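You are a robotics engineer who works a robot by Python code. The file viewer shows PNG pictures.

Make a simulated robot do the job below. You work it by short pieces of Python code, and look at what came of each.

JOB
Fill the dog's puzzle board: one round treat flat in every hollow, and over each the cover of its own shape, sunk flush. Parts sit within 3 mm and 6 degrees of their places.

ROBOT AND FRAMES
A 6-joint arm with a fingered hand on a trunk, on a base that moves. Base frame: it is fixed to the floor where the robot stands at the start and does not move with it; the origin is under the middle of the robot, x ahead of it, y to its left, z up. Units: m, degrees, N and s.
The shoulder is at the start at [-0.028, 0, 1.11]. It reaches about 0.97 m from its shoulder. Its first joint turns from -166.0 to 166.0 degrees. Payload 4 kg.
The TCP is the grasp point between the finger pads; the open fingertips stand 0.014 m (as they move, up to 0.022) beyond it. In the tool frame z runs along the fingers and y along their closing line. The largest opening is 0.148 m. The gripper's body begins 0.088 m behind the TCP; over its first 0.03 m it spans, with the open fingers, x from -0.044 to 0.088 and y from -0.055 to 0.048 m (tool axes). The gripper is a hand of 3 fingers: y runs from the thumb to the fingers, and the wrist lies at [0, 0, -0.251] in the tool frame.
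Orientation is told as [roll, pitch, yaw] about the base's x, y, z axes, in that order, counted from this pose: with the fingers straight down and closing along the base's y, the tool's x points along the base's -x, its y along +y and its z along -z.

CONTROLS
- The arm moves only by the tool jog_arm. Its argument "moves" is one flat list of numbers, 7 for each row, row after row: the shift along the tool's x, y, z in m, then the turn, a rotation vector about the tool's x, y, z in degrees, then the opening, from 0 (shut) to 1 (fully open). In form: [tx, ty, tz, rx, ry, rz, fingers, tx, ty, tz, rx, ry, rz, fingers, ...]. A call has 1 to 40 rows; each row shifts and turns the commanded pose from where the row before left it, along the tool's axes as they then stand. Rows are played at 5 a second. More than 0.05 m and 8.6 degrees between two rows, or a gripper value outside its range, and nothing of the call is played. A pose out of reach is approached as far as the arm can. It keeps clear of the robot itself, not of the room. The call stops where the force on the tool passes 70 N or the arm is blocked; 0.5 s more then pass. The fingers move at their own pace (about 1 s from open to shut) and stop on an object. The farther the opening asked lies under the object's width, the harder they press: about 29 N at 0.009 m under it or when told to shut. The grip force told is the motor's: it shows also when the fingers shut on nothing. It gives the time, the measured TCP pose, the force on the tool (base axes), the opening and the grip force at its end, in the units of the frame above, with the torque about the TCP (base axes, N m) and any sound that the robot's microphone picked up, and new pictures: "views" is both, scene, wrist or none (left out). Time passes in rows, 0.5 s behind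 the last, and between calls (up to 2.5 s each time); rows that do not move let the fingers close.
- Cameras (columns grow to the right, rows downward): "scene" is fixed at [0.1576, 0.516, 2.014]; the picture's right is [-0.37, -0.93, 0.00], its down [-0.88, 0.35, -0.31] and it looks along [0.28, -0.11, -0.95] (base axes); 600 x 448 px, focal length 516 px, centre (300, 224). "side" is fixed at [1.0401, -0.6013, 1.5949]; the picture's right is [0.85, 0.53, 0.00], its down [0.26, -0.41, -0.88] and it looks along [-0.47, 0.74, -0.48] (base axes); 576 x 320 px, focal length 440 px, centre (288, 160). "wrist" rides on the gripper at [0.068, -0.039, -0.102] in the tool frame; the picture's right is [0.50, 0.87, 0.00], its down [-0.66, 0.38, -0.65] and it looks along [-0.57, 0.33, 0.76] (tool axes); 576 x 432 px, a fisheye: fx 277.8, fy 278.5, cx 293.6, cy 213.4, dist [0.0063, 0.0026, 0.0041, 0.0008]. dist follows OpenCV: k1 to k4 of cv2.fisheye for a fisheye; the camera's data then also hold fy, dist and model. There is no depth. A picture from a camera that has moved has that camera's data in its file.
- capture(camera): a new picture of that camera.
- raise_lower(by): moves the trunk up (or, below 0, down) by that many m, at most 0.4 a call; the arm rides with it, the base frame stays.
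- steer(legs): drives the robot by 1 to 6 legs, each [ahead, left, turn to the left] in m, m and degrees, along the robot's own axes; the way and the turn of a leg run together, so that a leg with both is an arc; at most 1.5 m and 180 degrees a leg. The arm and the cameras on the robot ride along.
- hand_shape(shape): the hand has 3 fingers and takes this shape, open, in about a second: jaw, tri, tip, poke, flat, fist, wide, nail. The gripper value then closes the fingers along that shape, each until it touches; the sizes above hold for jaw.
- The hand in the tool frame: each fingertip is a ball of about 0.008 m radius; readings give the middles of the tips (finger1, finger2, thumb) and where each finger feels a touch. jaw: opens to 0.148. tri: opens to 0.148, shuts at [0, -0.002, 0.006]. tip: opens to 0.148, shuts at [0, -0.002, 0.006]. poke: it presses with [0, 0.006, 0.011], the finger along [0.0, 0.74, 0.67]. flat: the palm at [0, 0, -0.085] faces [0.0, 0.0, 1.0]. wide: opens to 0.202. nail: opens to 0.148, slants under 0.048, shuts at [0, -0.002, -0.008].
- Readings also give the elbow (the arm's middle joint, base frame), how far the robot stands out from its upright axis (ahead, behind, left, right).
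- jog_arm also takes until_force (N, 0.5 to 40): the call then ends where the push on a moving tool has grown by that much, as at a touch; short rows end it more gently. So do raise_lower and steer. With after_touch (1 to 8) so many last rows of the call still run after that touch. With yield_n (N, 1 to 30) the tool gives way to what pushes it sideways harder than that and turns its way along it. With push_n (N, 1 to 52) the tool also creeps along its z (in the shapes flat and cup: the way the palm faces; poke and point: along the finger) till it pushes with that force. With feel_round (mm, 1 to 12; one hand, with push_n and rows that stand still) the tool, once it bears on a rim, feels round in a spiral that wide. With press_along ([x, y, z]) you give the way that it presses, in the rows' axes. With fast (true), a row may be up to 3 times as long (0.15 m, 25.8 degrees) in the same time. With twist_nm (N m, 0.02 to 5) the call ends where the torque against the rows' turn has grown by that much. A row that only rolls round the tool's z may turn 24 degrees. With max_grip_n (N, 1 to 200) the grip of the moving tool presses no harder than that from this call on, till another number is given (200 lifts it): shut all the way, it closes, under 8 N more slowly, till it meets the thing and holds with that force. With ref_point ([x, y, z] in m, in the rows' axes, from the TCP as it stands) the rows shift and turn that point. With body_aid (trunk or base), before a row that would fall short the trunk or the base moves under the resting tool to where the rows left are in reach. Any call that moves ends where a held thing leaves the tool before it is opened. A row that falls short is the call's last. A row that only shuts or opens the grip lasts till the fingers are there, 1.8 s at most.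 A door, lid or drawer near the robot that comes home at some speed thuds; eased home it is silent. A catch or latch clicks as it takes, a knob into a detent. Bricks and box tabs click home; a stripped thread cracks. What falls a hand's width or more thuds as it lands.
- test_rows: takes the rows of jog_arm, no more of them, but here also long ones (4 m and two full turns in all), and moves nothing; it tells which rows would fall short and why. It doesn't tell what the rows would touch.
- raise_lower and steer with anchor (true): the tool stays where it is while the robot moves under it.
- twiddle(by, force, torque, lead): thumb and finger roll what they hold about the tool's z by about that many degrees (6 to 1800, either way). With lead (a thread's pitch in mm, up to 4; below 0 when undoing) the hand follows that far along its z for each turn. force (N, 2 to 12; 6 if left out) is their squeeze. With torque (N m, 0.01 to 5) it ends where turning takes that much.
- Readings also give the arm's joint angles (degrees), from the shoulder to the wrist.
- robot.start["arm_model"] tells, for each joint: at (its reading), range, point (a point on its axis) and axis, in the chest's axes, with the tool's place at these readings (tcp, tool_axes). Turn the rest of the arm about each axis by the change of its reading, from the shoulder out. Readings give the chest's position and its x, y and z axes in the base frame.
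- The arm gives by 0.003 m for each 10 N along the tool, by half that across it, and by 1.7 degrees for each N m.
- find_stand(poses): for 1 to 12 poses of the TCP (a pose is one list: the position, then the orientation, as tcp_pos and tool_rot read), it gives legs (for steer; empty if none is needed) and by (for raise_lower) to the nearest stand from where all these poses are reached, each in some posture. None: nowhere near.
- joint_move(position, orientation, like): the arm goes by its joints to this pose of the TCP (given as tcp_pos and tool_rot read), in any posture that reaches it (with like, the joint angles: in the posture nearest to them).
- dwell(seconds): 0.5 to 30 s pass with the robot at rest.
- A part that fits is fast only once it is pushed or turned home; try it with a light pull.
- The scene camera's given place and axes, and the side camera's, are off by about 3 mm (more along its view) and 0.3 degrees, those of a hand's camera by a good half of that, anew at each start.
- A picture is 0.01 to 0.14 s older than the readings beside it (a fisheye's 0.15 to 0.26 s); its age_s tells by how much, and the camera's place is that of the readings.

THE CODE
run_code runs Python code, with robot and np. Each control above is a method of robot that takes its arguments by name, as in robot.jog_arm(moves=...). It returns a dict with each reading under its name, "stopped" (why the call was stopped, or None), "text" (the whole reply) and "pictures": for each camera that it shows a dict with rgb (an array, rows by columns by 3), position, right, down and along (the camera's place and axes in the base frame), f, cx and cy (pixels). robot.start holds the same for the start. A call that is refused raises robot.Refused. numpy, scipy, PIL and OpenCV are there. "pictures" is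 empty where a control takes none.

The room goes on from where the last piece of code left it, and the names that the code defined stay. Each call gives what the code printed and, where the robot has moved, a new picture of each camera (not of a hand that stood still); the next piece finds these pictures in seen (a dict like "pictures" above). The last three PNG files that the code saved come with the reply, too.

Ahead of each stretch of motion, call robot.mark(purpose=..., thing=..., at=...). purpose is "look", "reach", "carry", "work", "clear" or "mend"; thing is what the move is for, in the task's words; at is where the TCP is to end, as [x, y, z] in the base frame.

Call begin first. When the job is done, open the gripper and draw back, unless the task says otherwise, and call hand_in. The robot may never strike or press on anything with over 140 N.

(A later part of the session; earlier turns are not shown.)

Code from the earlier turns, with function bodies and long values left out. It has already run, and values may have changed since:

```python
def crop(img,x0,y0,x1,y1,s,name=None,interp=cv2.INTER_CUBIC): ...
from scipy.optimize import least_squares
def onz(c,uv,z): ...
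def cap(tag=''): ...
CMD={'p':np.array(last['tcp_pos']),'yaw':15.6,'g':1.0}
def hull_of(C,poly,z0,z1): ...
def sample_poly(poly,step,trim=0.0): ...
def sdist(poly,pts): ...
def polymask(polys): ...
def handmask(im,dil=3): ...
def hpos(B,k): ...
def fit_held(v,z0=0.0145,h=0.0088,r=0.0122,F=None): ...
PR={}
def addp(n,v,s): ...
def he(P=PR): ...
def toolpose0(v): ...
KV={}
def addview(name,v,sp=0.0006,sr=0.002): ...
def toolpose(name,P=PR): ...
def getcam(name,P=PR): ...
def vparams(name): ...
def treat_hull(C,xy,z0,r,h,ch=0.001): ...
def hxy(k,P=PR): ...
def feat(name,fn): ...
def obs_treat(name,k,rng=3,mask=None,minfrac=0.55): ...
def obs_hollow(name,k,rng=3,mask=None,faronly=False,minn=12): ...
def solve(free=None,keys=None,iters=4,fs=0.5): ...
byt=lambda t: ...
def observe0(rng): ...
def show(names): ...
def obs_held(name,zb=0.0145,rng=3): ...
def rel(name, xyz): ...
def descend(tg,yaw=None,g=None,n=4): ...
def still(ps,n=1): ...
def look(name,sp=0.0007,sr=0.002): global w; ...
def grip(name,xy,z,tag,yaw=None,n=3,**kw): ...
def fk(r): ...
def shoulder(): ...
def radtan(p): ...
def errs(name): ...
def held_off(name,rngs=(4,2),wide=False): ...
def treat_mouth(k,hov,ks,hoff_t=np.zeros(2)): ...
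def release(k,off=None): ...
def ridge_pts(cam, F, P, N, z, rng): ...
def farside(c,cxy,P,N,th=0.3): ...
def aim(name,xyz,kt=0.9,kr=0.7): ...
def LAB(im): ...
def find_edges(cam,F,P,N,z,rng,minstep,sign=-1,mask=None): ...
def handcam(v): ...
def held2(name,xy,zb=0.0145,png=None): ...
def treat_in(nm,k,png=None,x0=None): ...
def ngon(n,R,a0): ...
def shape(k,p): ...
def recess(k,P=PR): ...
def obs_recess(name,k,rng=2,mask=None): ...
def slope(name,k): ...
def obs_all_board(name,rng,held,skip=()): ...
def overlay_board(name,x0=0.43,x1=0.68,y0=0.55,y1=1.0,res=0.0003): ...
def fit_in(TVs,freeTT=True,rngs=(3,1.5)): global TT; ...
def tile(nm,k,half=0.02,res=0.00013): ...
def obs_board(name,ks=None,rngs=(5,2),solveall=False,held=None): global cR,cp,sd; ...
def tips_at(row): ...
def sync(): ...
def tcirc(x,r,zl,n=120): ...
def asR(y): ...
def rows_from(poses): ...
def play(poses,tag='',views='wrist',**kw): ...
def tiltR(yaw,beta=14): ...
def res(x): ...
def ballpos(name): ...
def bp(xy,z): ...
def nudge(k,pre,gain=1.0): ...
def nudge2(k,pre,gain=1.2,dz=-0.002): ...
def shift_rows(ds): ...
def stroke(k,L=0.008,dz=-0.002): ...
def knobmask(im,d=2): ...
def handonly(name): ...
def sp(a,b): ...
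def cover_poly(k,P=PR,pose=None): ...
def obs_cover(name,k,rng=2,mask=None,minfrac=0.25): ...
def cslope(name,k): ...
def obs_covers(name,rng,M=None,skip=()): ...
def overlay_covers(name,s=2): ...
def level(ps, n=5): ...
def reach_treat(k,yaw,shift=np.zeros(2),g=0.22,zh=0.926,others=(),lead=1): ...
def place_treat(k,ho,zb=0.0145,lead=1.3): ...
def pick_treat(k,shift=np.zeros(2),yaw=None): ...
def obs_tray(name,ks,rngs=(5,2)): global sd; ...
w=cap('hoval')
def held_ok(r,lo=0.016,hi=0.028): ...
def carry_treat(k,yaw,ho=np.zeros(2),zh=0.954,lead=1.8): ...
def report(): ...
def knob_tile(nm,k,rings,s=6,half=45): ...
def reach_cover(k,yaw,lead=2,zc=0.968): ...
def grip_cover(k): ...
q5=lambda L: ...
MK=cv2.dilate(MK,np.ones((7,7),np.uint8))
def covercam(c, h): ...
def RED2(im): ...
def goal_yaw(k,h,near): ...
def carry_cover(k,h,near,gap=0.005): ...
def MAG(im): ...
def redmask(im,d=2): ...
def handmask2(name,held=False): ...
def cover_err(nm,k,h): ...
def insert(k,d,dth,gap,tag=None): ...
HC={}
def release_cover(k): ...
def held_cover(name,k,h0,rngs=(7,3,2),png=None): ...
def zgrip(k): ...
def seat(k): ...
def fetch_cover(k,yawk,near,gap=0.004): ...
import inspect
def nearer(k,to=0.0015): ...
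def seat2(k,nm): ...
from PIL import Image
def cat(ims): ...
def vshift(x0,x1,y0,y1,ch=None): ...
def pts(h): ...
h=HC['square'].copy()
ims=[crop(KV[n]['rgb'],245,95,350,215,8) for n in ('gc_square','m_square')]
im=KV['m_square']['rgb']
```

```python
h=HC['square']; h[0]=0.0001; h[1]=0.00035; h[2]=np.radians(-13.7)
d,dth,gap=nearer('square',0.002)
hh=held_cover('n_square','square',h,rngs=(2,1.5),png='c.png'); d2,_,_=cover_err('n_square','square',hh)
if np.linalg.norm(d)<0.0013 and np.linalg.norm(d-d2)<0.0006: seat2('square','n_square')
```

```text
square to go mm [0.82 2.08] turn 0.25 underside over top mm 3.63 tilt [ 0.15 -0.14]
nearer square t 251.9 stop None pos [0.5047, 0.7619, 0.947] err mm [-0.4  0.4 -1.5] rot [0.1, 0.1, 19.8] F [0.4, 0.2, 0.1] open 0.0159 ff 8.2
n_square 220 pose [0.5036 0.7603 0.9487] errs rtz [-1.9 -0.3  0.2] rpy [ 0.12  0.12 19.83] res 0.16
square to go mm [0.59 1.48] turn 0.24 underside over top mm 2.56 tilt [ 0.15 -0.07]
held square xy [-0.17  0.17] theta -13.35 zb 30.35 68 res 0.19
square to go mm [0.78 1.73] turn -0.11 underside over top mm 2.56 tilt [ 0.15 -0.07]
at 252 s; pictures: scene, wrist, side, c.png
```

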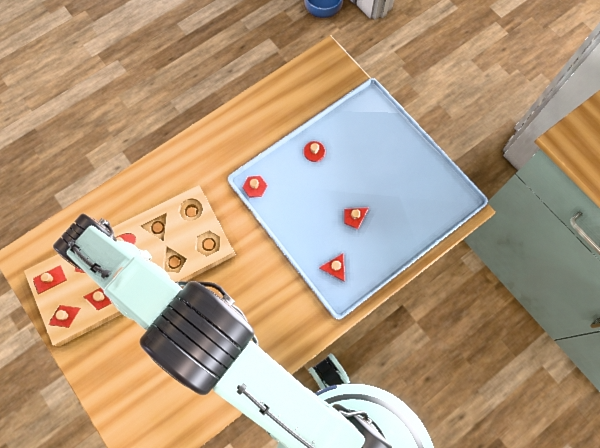

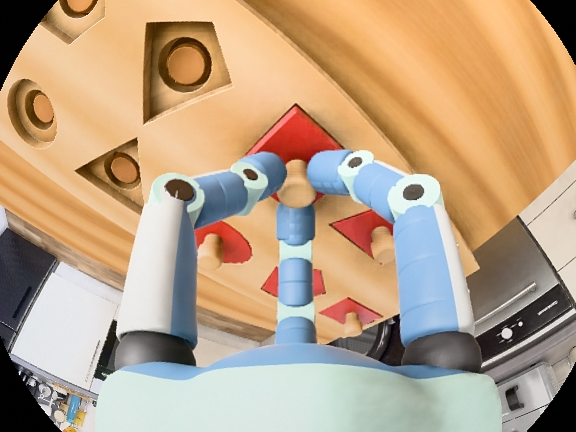

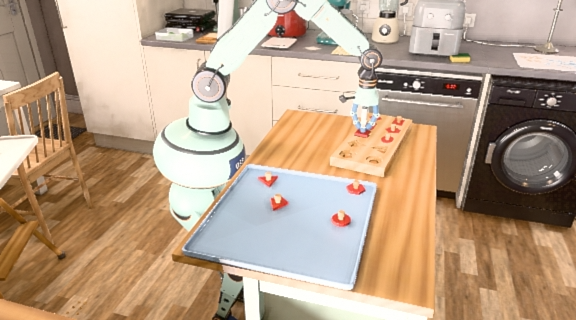

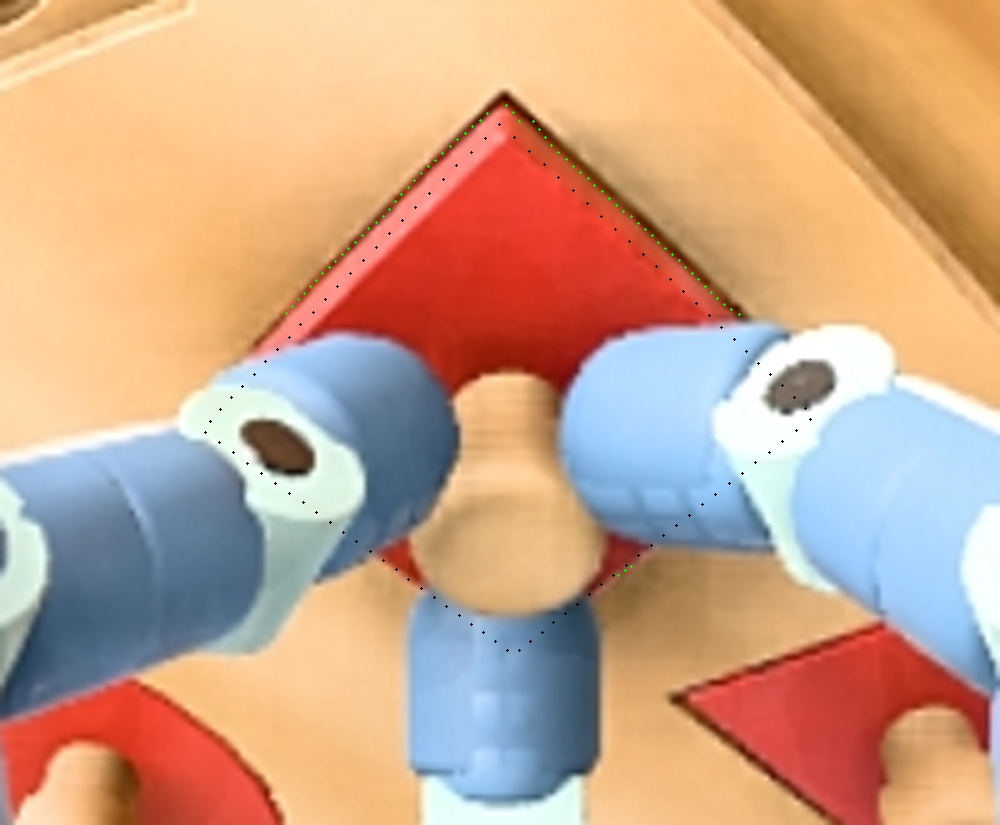

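```python
look('o_square',0.0015); obs_board('o_square'); cover_err('o_square','square',HC['square']); hh=held_cover('o_square','square',h,rngs=(2,1.5),png='c.png'); cover_err('o_square','square',hh)
```

```text
o_square 220 pose [0.5036 0.7603 0.9487] errs rtz [-1.9 -0.3  0.2] rpy [ 0.12  0.12 19.83] res 0.16
square to go mm [0.59 1.48] turn 0.24 underside over top mm 2.56 tilt [ 0.15 -0.07]
held square xy [-0.17  0.17] theta -13.35 zb 30.35 68 res 0.19
square to go mm [0.78 1.73] turn -0.11 underside over top mm 2.56 tilt [ 0.15 -0.07]
at 252 s; pictures: c.png
```

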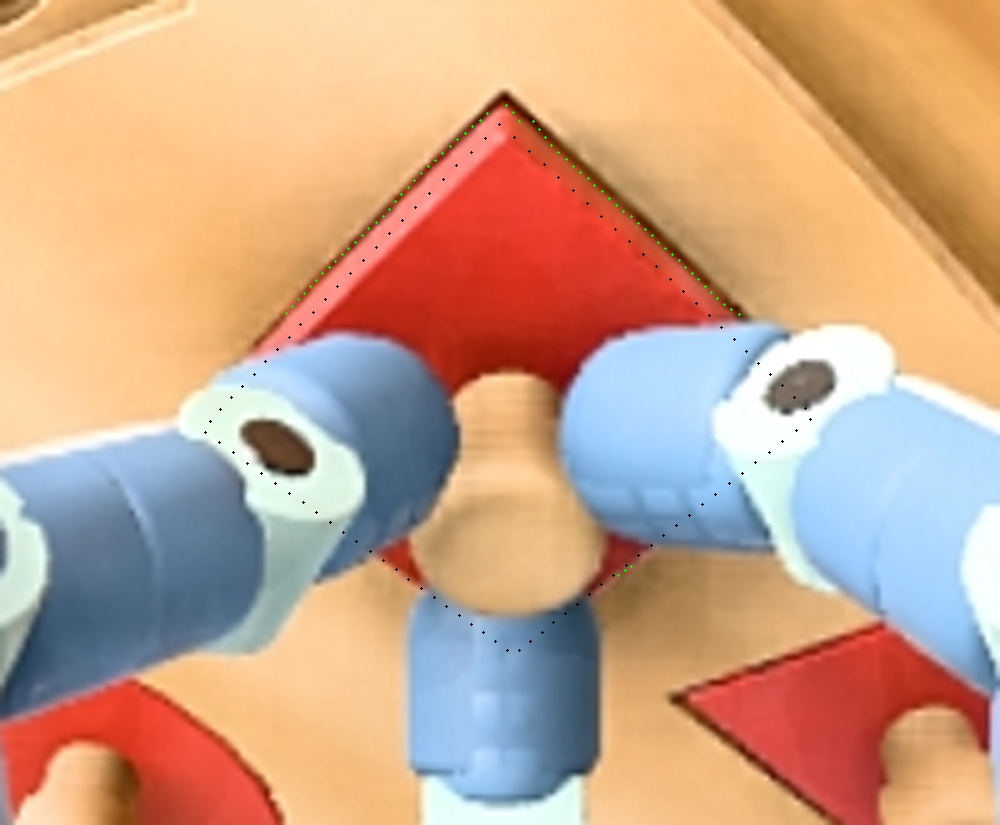

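```python
cap('o'); look('o2_square',0.0015); obs_board('o2_square'); cover_err('o2_square','square',HC['square']); hh=held_cover('o2_square','square',h,rngs=(2,1.5),png='c.png'); cover_err('o2_square','square',hh)
```

```text
o2_square 225 pose [0.5036 0.7603 0.9487] errs rtz [-1.9 -0.3  0.2] rpy [ 0.12  0.12 19.83] res 0.16
square to go mm [0.6  1.47] turn 0.25 underside over top mm 2.59 tilt [ 0.15 -0.07]
held square xy [-0.17  0.21] theta -13.4 zb 30.35 68 res 0.19
square to go mm [0.81 1.7 ] turn -0.06 underside over top mm 2.59 tilt [ 0.15 -0.07]
at 252 s; pictures: c.png
```

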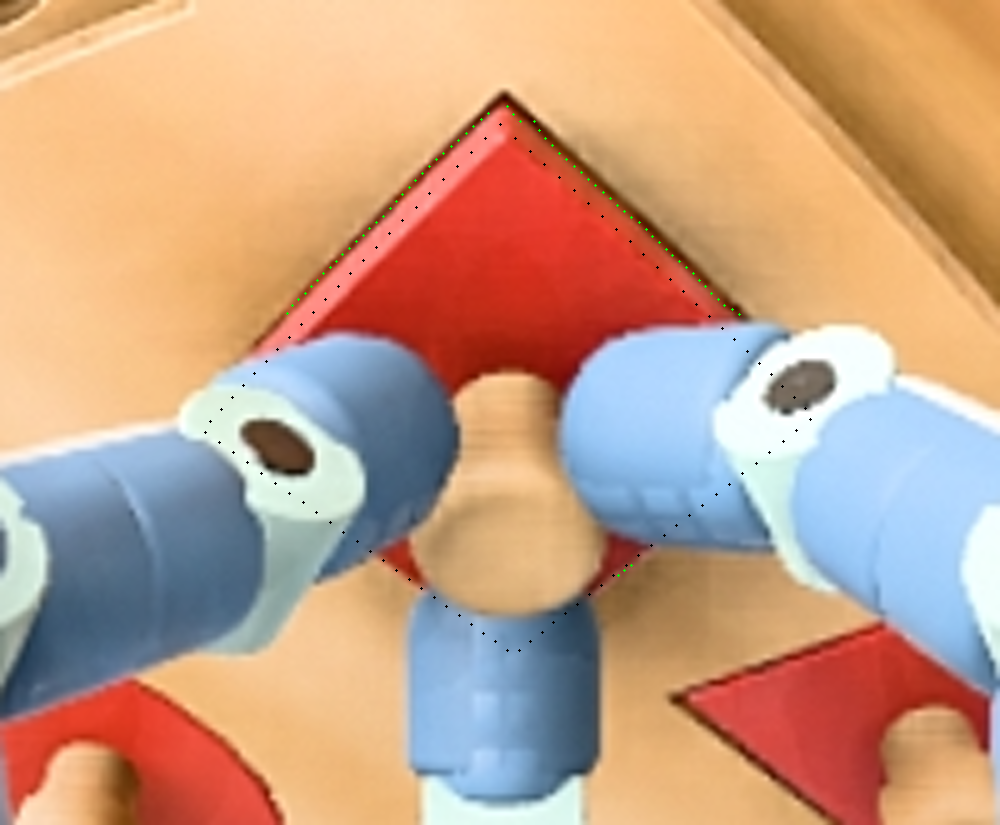

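```python
print(w.get('age_s')); r=robot.dwell(seconds=0.5); print(r['time'] if 'time' in r else r.keys(), r['tcp_pos']); last=r
cap('o'); look('o3_square',0.0015); obs_board('o3_square'); cover_err('o3_square','square',HC['square']); hh=held_cover('o3_square','square',h,rngs=(2,1.5),png='c.png'); cover_err('o3_square','square',hh)
```

```text
0.182
dict_keys(['stopped', 'text', 't', 'tcp_pos', 'tool_rot', 'wrist_force', 'mean force', 'wrist_torque', 'opening', 'finger_force', 'shape', 'fingertips', 'touch', 'joint angles', 'elbow', 'trunk travel left (down, up)', 'robot x, y, heading', 'stands out', 'chest position', 'chest axes', 'pictures']) [0.5048, 0.7618, 0.9472]
o3_square 210 pose [0.5041 0.7613 0.9478] errs rtz [-0.9  0.4 -0.7] rpy [ 0.19  0.1  19.84] res 0.12
square to go mm [0.12 0.35] turn 0.24 underside over top mm 1.65 tilt [ 0.16 -0.15]
held square xy [-0.14  0.12] theta -13.27 zb 30.35 68 res 0.25
square to go mm [0.26 0.65] turn -0.2 underside over top mm 1.65 tilt [ 0.16 -0.15]
at 252 s; pictures: scene, wrist, side, c.png
```

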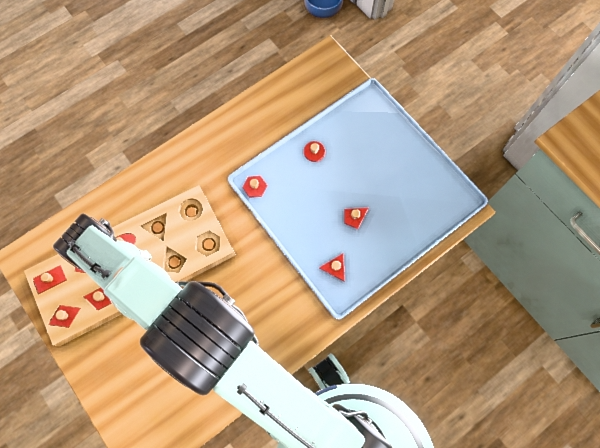

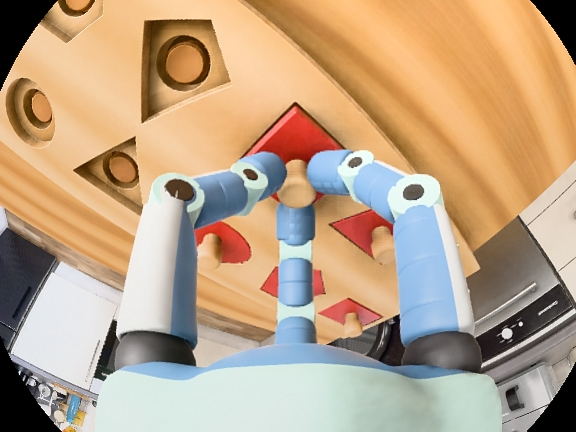

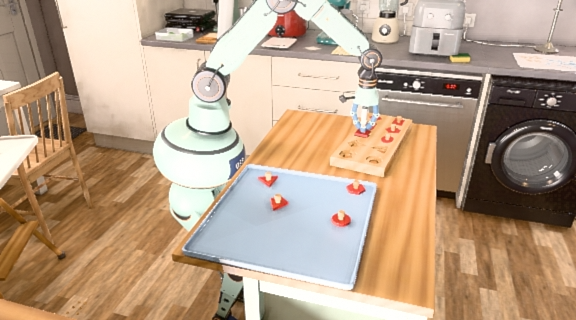

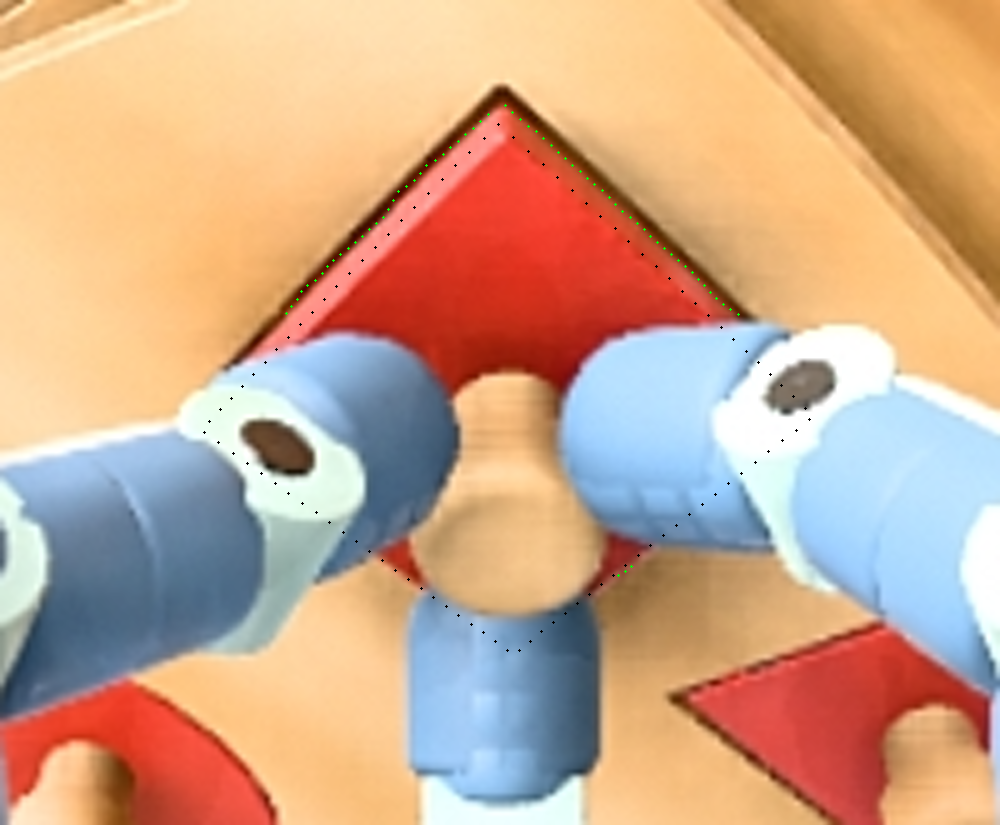

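```python
def nearer(k,to=0.0018):
    h=HC[k]; d,dth,gap=cover_err('m_'+k,k,h); a,b_=radtan(CMD['p']); e=errs('m_'+k)
    d=d+(0.25*e[1]*b_+0.15*e[0]*a)[:2]; y=CMD['yaw']+(dth if k!='circle' else 0); p=np.r_[CMD['p'][:2]+d,CMD['p'][2]-(gap-to)]
    r=play([(p,y,0.0)]*3,'nearer '+k); nm='n_'+k; look(nm,0.0015); obs_board(nm); return cover_err(nm,k,h)
seat2('square','o3_square')
```

```text
square to go mm [0.12 0.35] turn 0.24 underside over top mm 1.65 tilt [ 0.16 -0.15]
insert square t 254.8 stop stopped in row 8: the force on the tool changed by as much as was asked; the commanded pose now lies on the row's line, as far along as the tool got pos [0.5048, 0.7623, 0.9362] err mm [-0.2  0.5  1.1] rot [0.2, 0.0, 20.3] F [-0.7, 0.4, 1.3] open 0.0164 ff 7.6
commanded [0.5045 0.762  0.9362] [ 0.      0.     20.2311]
i_square 220 pose [0.5046 0.7615 0.9365] errs rtz [-0.2 -0.4  0.2] rpy [ 0.21  0.06 20.31] res 0.12
[[0.0081, 0.0045, 0.0055], [-0.0074, 0.0043, 0.0058], [0.0002, -0.0092, 0.005]] [-0.01, -0.04, 0.01] None
square to go mm [-0.37  0.14] turn -0.23 underside over top mm -9.66 tilt [ 0.13 -0.17]
at 255 s; pictures: scene, wrist, side, a.png
```

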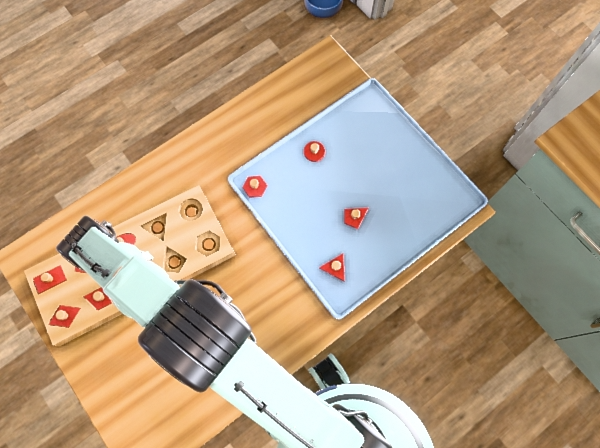

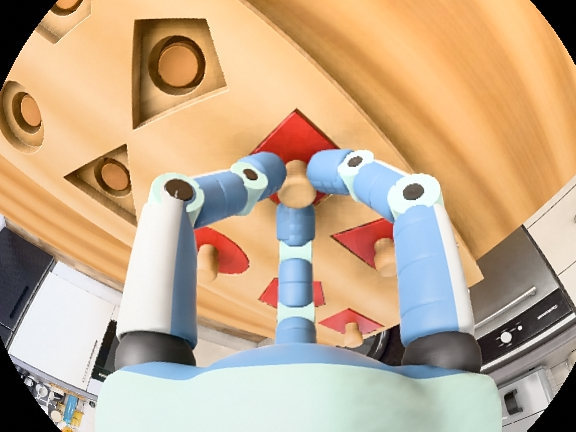

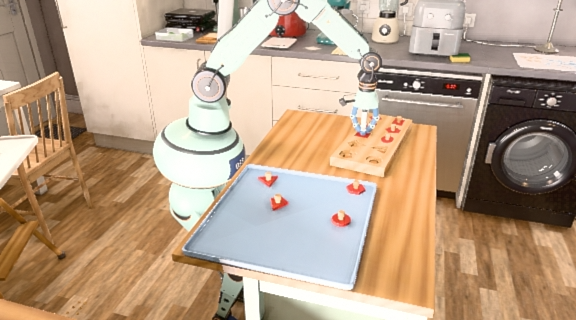

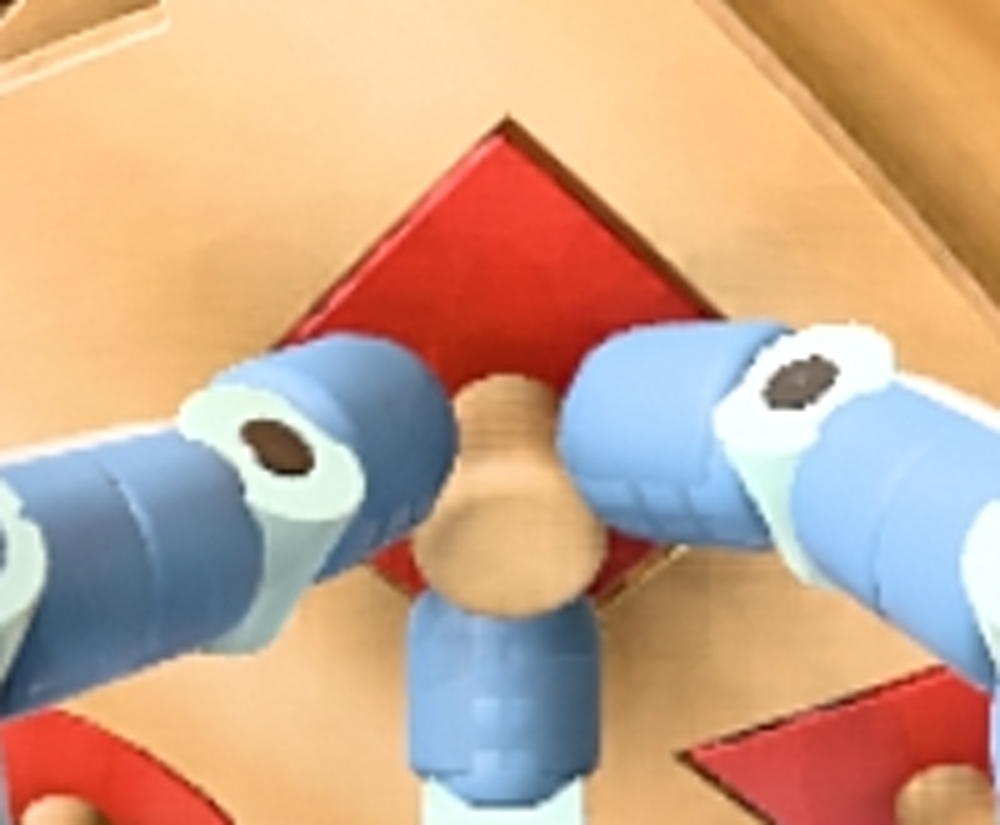

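```python
def RB(rgb):
    a=rgb.astype(float); return np.clip(a[...,0]-a[...,2],-20,60)
def coarse_held(name,k,h0):
    c=handcam(KV[name]); x=np.array(h0[:3],float); zb=h0[3]; poly=shape(k,PR['cs_'+k]); ct=PR['ct'][0]; F=feat(name,RB); H=lambda x:np.r_[x[:2],x[2] if k!='circle' else h0[2],zb,0,0]
    for rng in (7,3):
        c2=covercam(c,H(x))[0]; Pp,N=sample_poly(hull_of(c2['position'],poly,0,ct),0.001,0.001); e,sc=find_edges(c2,F,Pp,N,ct,rng,8,mask=MK)
        def res(x):
            c2=covercam(c,H(x))[0]; return sdist(hull_of(c2['position'],poly,0,ct),onz(c2,e,ct)[:,:2])*sc-0.3
        s=least_squares(res,x,loss='cauchy',f_scale=0.7,x_scale=[1e-3,1e-3,.03]); x=s.x
    h=H(x); print('coarse',k,np.round(h[:2]*1000,2),round(np.degrees(h[2]),2),len(e)); return h
coarse_held('gc_square','square',np.array([0.0005,0.0001,-0.2195,0.03035])); coarse_held('gc_trap','trap',np.array([0.0005,0.0001,5.3568,0.02993])); coarse_held('gc_oval','oval',np.array([-0.0001,0.0002,-0.5691,0.0317]))
def fetch_cover(k,yawk,near,gap=0.004):
    reach_cover(k,yawk); h0=grip_cover(k); h0[3]=zgrip(k)
    h=held_cover('gc_'+k,k,coarse_held('gc_'+k,k,h0),rngs=(2,2),png='a.png')
    carry_cover(k,h,near,gap)
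    HC[k]=held_cover('m_'+k,k,h,rngs=(2.5,2),png='c.png'); obs_board('m_'+k); return cover_err('m_'+k,k,HC[k])
```

```text
coarse square [-0.18  0.15] -12.91 68
coarse trap [0.25 1.28] 307.73 84
coarse oval [ 1.74 -0.13] -30.73 73
at 255 s; pictures: none, as the robot has not moved
```

```python
release_cover('square'); fetch_cover('tri',30,27)
```

```text
release c_square t 255.9 stop None pos [0.5049, 0.7624, 0.9358] err mm [ 0.4  0.4 -0.4] rot [0.2, 0.0, 20.3] F [0.0, -0.5, -0.1] open 0.0288 ff 0.1
None
16 every row is in reach
hover c_tri t 259.3 stop None pos [0.3668, 0.3487, 0.9391] err mm [-4.1 -2.9 -0.9] rot [0.2, -0.2, 29.7] F [-0.5, -0.7, 0.5] open 0.0292 ff 0.0
{'kite': 49, 'circle': 51, 'tri': 27} errs rtz [-1.8 -2.3 -1.2] tri [0.3709 0.3516] 9.29 [37.12] [0.11, 0.14, 0.13]
grip c_tri t 261.4 stop None pos [0.3713, 0.3515, 0.9167] err mm [-0.6 -0.6 -0.1] rot [0.1, -0.2, 29.7] F [0.8, -0.5, 0.2] open 0.0162 ff 7.5
[[0.0086, 0.0038, 0.0065], [-0.0082, 0.0039, 0.0055], [0.0001, -0.0096, 0.0058]]
{'kite': 48} start guess [ 0.0002 -0.0007 -0.3572  0.0308]
coarse tri [-0.15  0.41] -20.55 82
held tri xy [0.02 0.44] theta -20.58 zb 30.67 82 res 0.11
18 every row is in reach yaw 26.96112273888539
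mouth tri t 265.1 stop None pos [0.6049, 0.6881, 0.9515] err mm [ 1.7 -0.2  1.1] rot [-0.1, -0.1, 26.7] F [0.2, -0.2, -0.6] open 0.0165 ff 7.9
[[0.0093, 0.004, 0.005], [-0.0077, 0.0038, 0.0049], [-0.0002, -0.0094, 0.0047]]
held tri xy [-0.1   0.67] theta -19.9 zb 30.67 82 res 0.14
m_tri 141 pose [0.6045 0.6877 0.9508] errs rtz [ 1.1 -1.   0.4] rpy [-0.05 -0.11 26.82] res 0.13
tri to go mm [-1.23  0.46] turn -0.53 underside over top mm 4.36 tilt [-0.12 -0.  ]
at 265 s; pictures: scene, wrist, side, b.png, a.png, c.png
```

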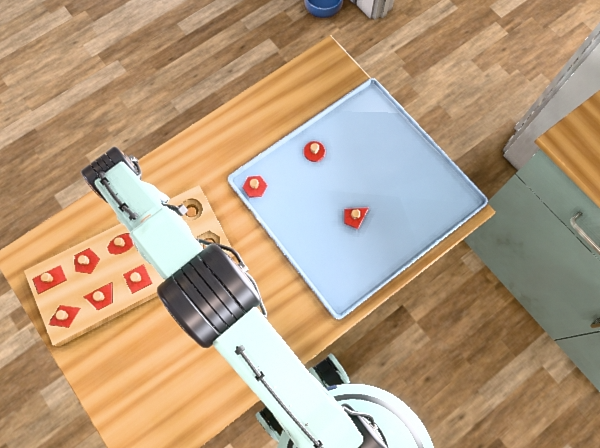

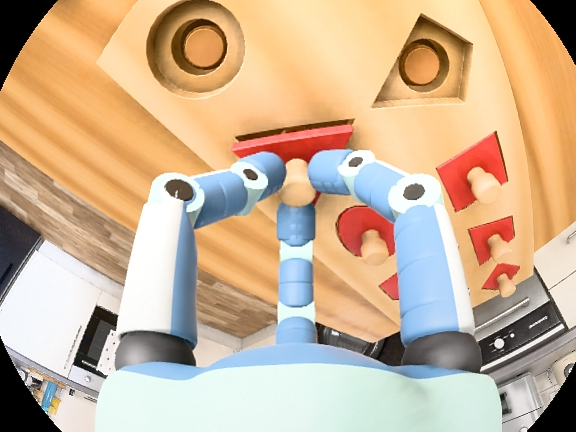

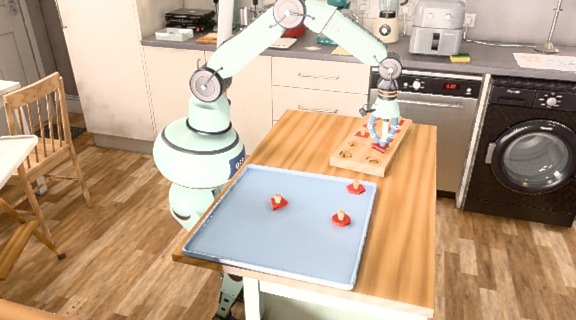

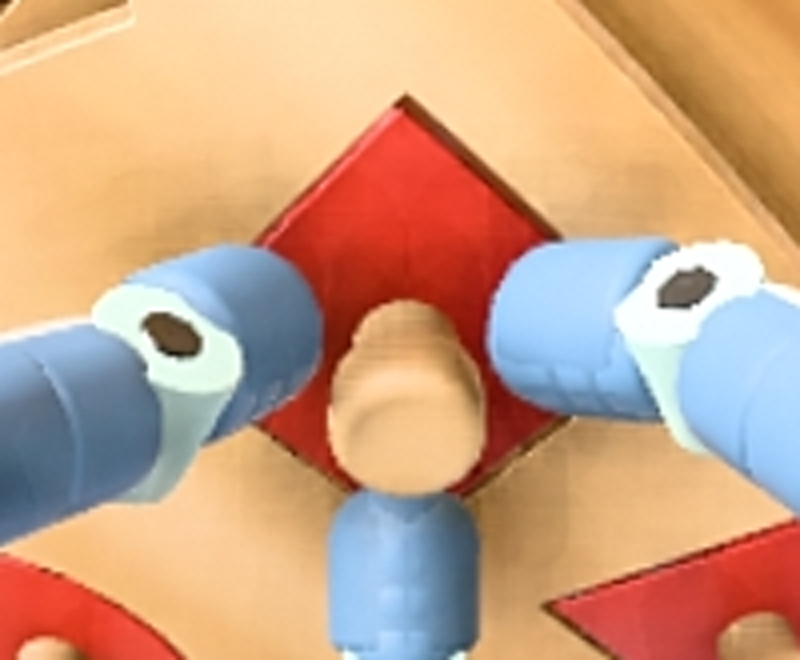

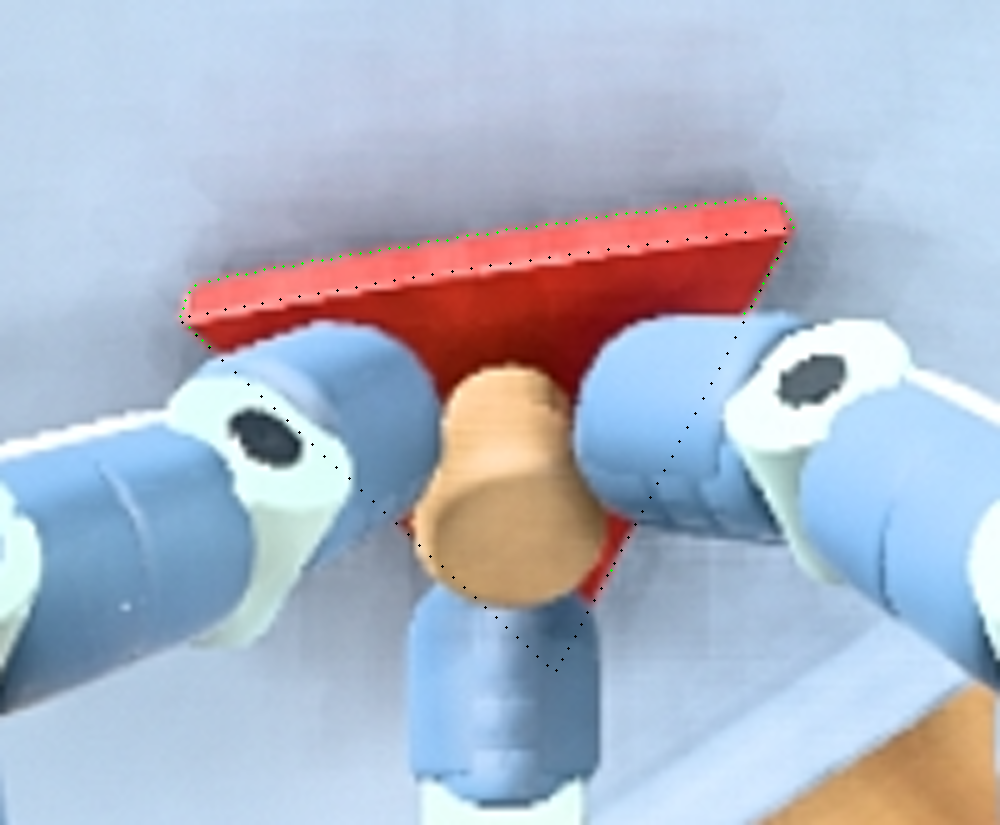

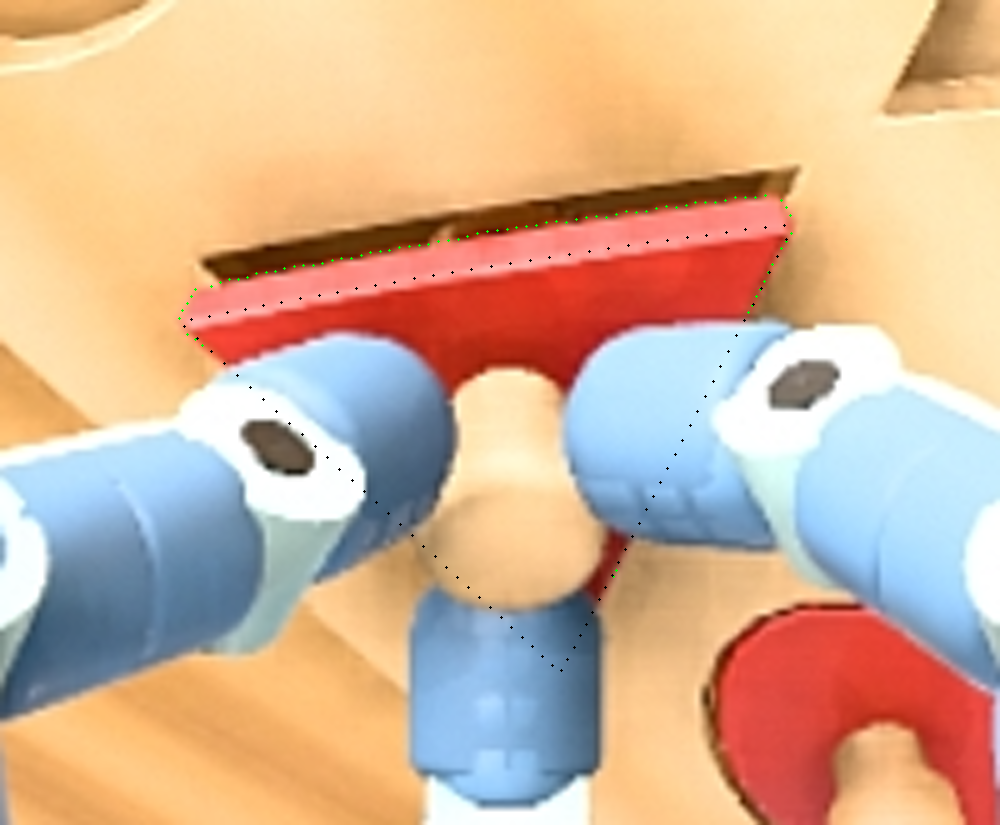

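```python
gap=seat('tri')
```

```text
tri to go mm [-1.23  0.46] turn -0.53 underside over top mm 4.36 tilt [-0.12 -0.  ]
insert tri t 267.7 stop stopped in row 9: the force on the tool changed by as much as was asked; the commanded pose now lies on the row's line, as far along as the tool got pos [0.6012, 0.6886, 0.9358] err mm [-1.   0.1  1.4] rot [0.0, -0.2, 26.3] F [1.7, -0.2, 0.7] open 0.017 ff 7.9
commanded [0.6022 0.6883 0.936 ] [-0.0171 -0.0029 26.4455]
i_tri 135 pose [0.6017 0.6885 0.9367] errs rtz [-0.4  0.3  0.7] rpy [-0.02 -0.13 26.37] res 0.13
[[0.0089, 0.0041, 0.0049], [-0.0079, 0.0047, 0.0048], [0.0002, -0.0093, 0.0047]] [0.01, 0.01, 0.03] None
tri to go mm [ 1.59 -0.39] turn -0.09 underside over top mm -9.75 tilt [-0.13 -0.04]
at 268 s; pictures: scene, wrist, side, a.png
```

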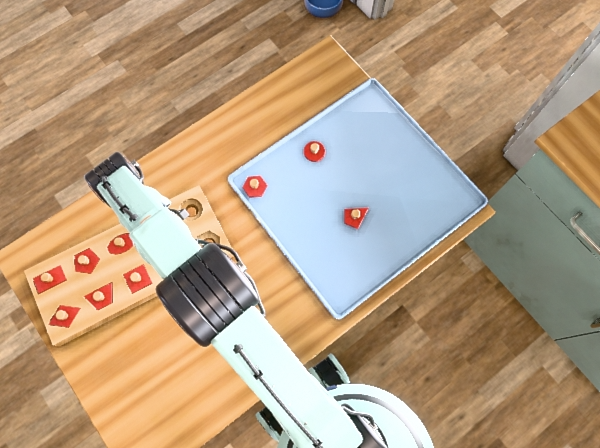

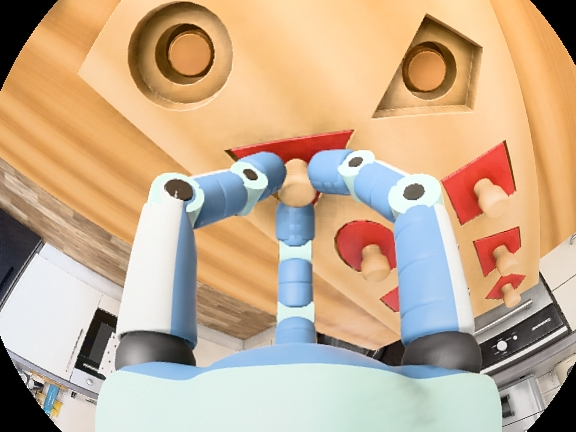

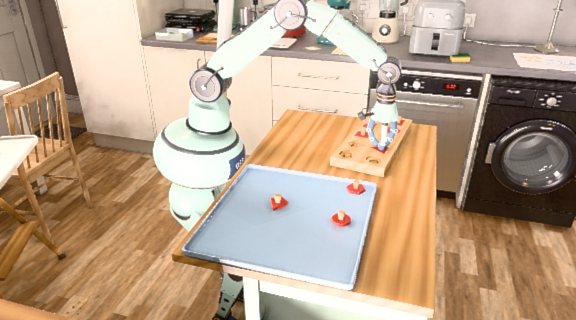

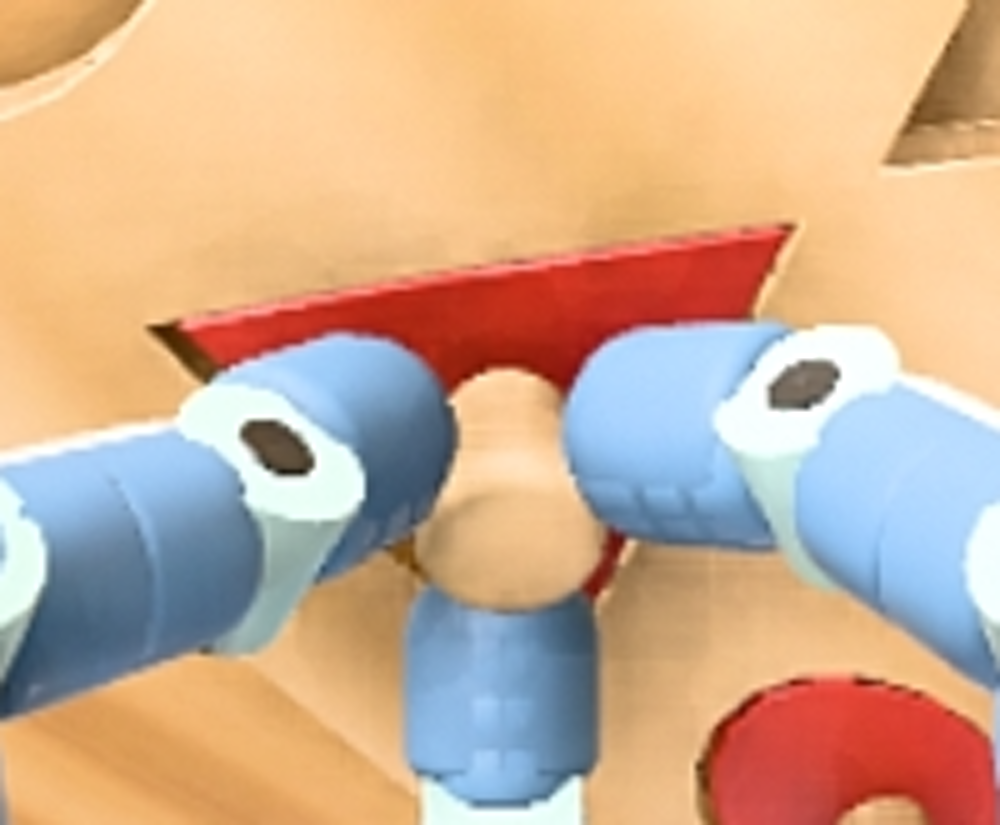

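```python
release_cover('tri'); fetch_cover('kite',-45,40)
```

```text
release c_tri t 269.0 stop None pos [0.6013, 0.689, 0.936] err mm [-0.9  0.7 -0. ] rot [0.0, -0.2, 26.3] F [-0.5, -0.2, -0.3] open 0.0287 ff 0.0
None
16 every row is in reach
hover c_kite t 272.5 stop None pos [0.4645, 0.2647, 0.9389] err mm [ 0.7  0.5 -1.1] rot [0.1, -0.1, -45.0] F [0.0, 0.7, 0.8] open 0.0296 ff 0.0
{'kite': 22, 'hex': 49, 'circle': 53} errs rtz [ 0.5  0.4 -1.2] kite [0.4639 0.2642] 280.73 [38.78  9.68 27.77 28.51] [0.22, 0.1, 0.18]
grip c_kite t 274.4 stop None pos [0.4654, 0.2653, 0.9161] err mm [ 1.8  1.1 -0.7] rot [0.0, -0.2, -45.0] F [-0.4, -0.5, 0.6] open 0.0161 ff 6.7
[[0.0077, 0.0047, 0.0059], [-0.008, 0.0038, 0.0064], [-0.0002, -0.0083, 0.0064]]
{'hex': 53, 'circle': 53} start guess [ 0.0001 -0.001   5.6849  0.0309]
coarse kite [-0.72  0.12] 325.72 58
held kite xy [-0.69  0.24] theta 325.62 zb 30.51 56 res 0.1
20 every row is in reach yaw 40.75590973964478
mouth kite t 278.5 stop None pos [0.5152, 0.6806, 0.95] err mm [ 1.1  1.7 -0.3] rot [0.0, -0.2, 40.6] F [0.5, -0.4, -0.4] open 0.0166 ff 8.2
[[0.0081, 0.0045, 0.0048], [-0.0077, 0.0049, 0.006], [0.0002, -0.0084, 0.0046]]
held kite xy [-0.65  0.44] theta 324.22 zb 30.51 62 res 0.08
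m_kite 133 pose [0.5148 0.6798 0.9505] errs rtz [1.  0.5 0.2] rpy [-0.06 -0.11 40.59] res 0.16
kite to go mm [-0.67 -1.04] turn 1.57 underside over top mm 4.25 tilt [-0.12 -0.03]
at 279 s; pictures: scene, wrist, side, b.png, a.png, c.png
```

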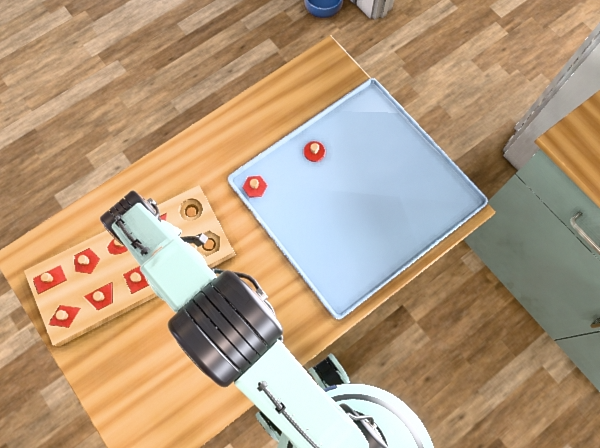

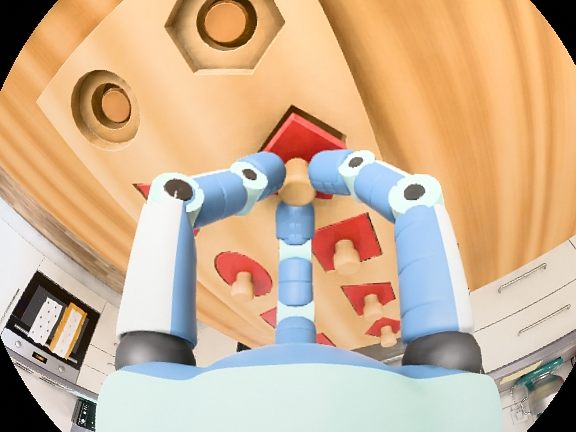

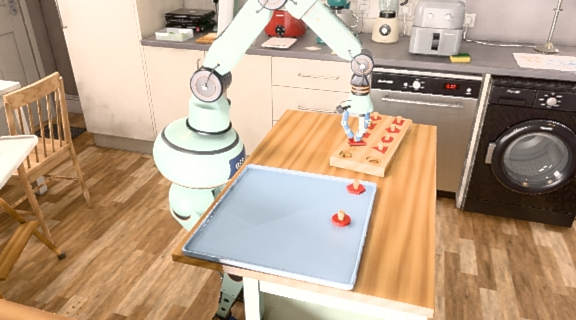

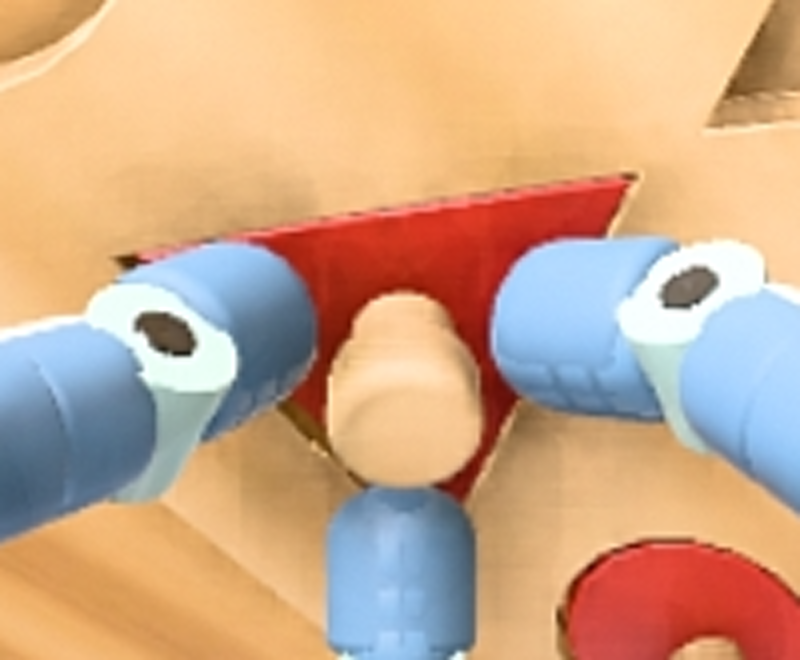

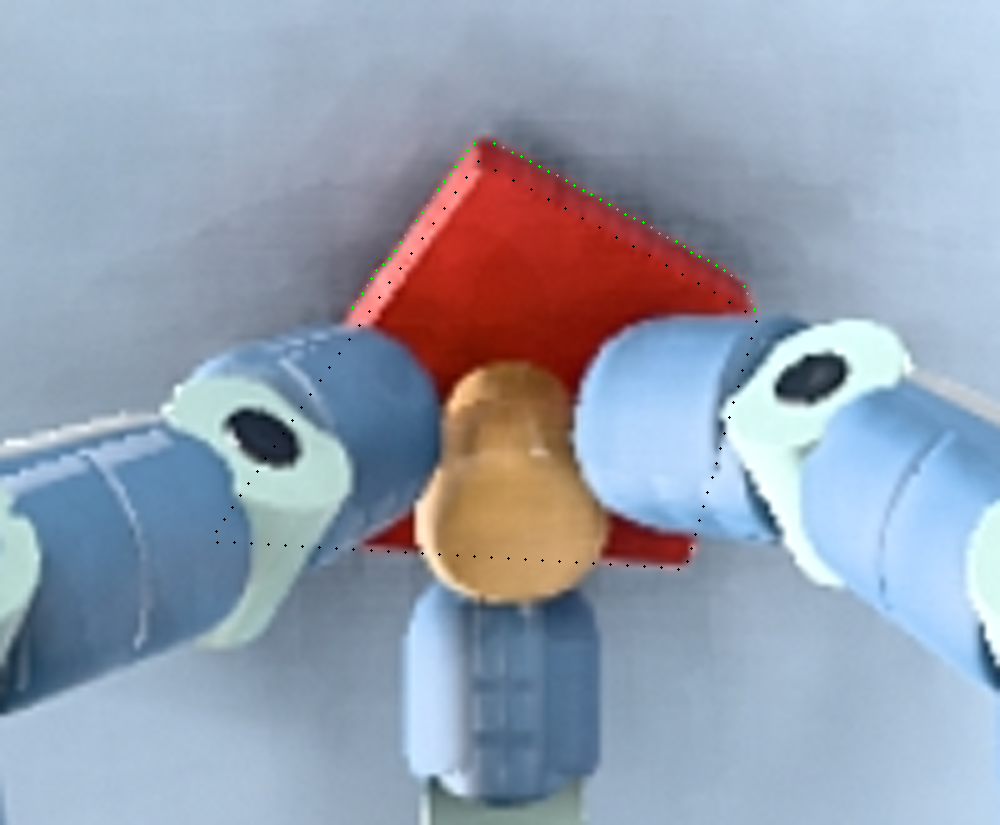

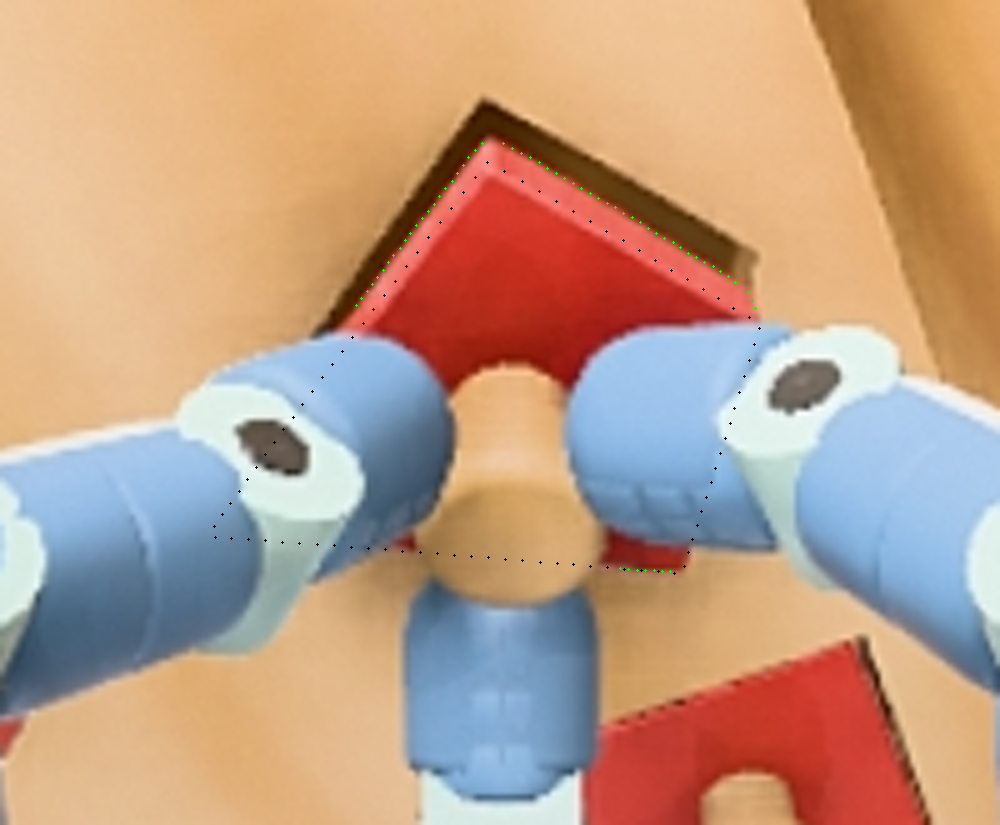

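```python
def seat(k,nm=None,kk=0.55):
    nm=nm or 'm_'+k; h=HC[k]; d,dth,gap=cover_err(nm,k,h); a,b_=radtan(CMD['p']); e=errs(nm)
    d=d+(kk*e[1]*b_+kk*e[0]*a)[:2]
    nm=insert(k,d,dth if k!='circle' else 0,gap)
    d,dth,gap=cover_err(nm,k,h); crop(w['rgb'],195,85,395,250,5,'a.png'); return gap
gap=seat('kite')
```

```text
kite to go mm [-0.67 -1.04] turn 1.57 underside over top mm 4.25 tilt [-0.12 -0.03]
insert kite t 280.8 stop stopped in row 9: the force on the tool changed by as much as was asked; the commanded pose now lies on the row's line, as far along as the tool got pos [0.5145, 0.677, 0.9375] err mm [ 0.7 -1.4  3.2] rot [-0.1, -0.1, 42.3] F [0.7, -0.2, 0.8] open 0.0159 ff 7.9
commanded [0.514  0.6785 0.9371] [ 0.      0.     42.2523]
i_kite 95 pose [0.5132 0.6788 0.9378] errs rtz [-0.6  0.5  0.7] rpy [-0.05 -0.13 42.25] res 0.2
[[0.0086, 0.0043, 0.0055], [-0.0075, 0.0035, 0.0054], [0.0007, -0.0085, 0.0058]] [0.0, -0.02, -0.02] None
kite to go mm [ 0.93 -0.04] turn -0.09 underside over top mm -8.48 tilt [-0.13 -0.05]
at 281 s; pictures: scene, wrist, side, a.png
```

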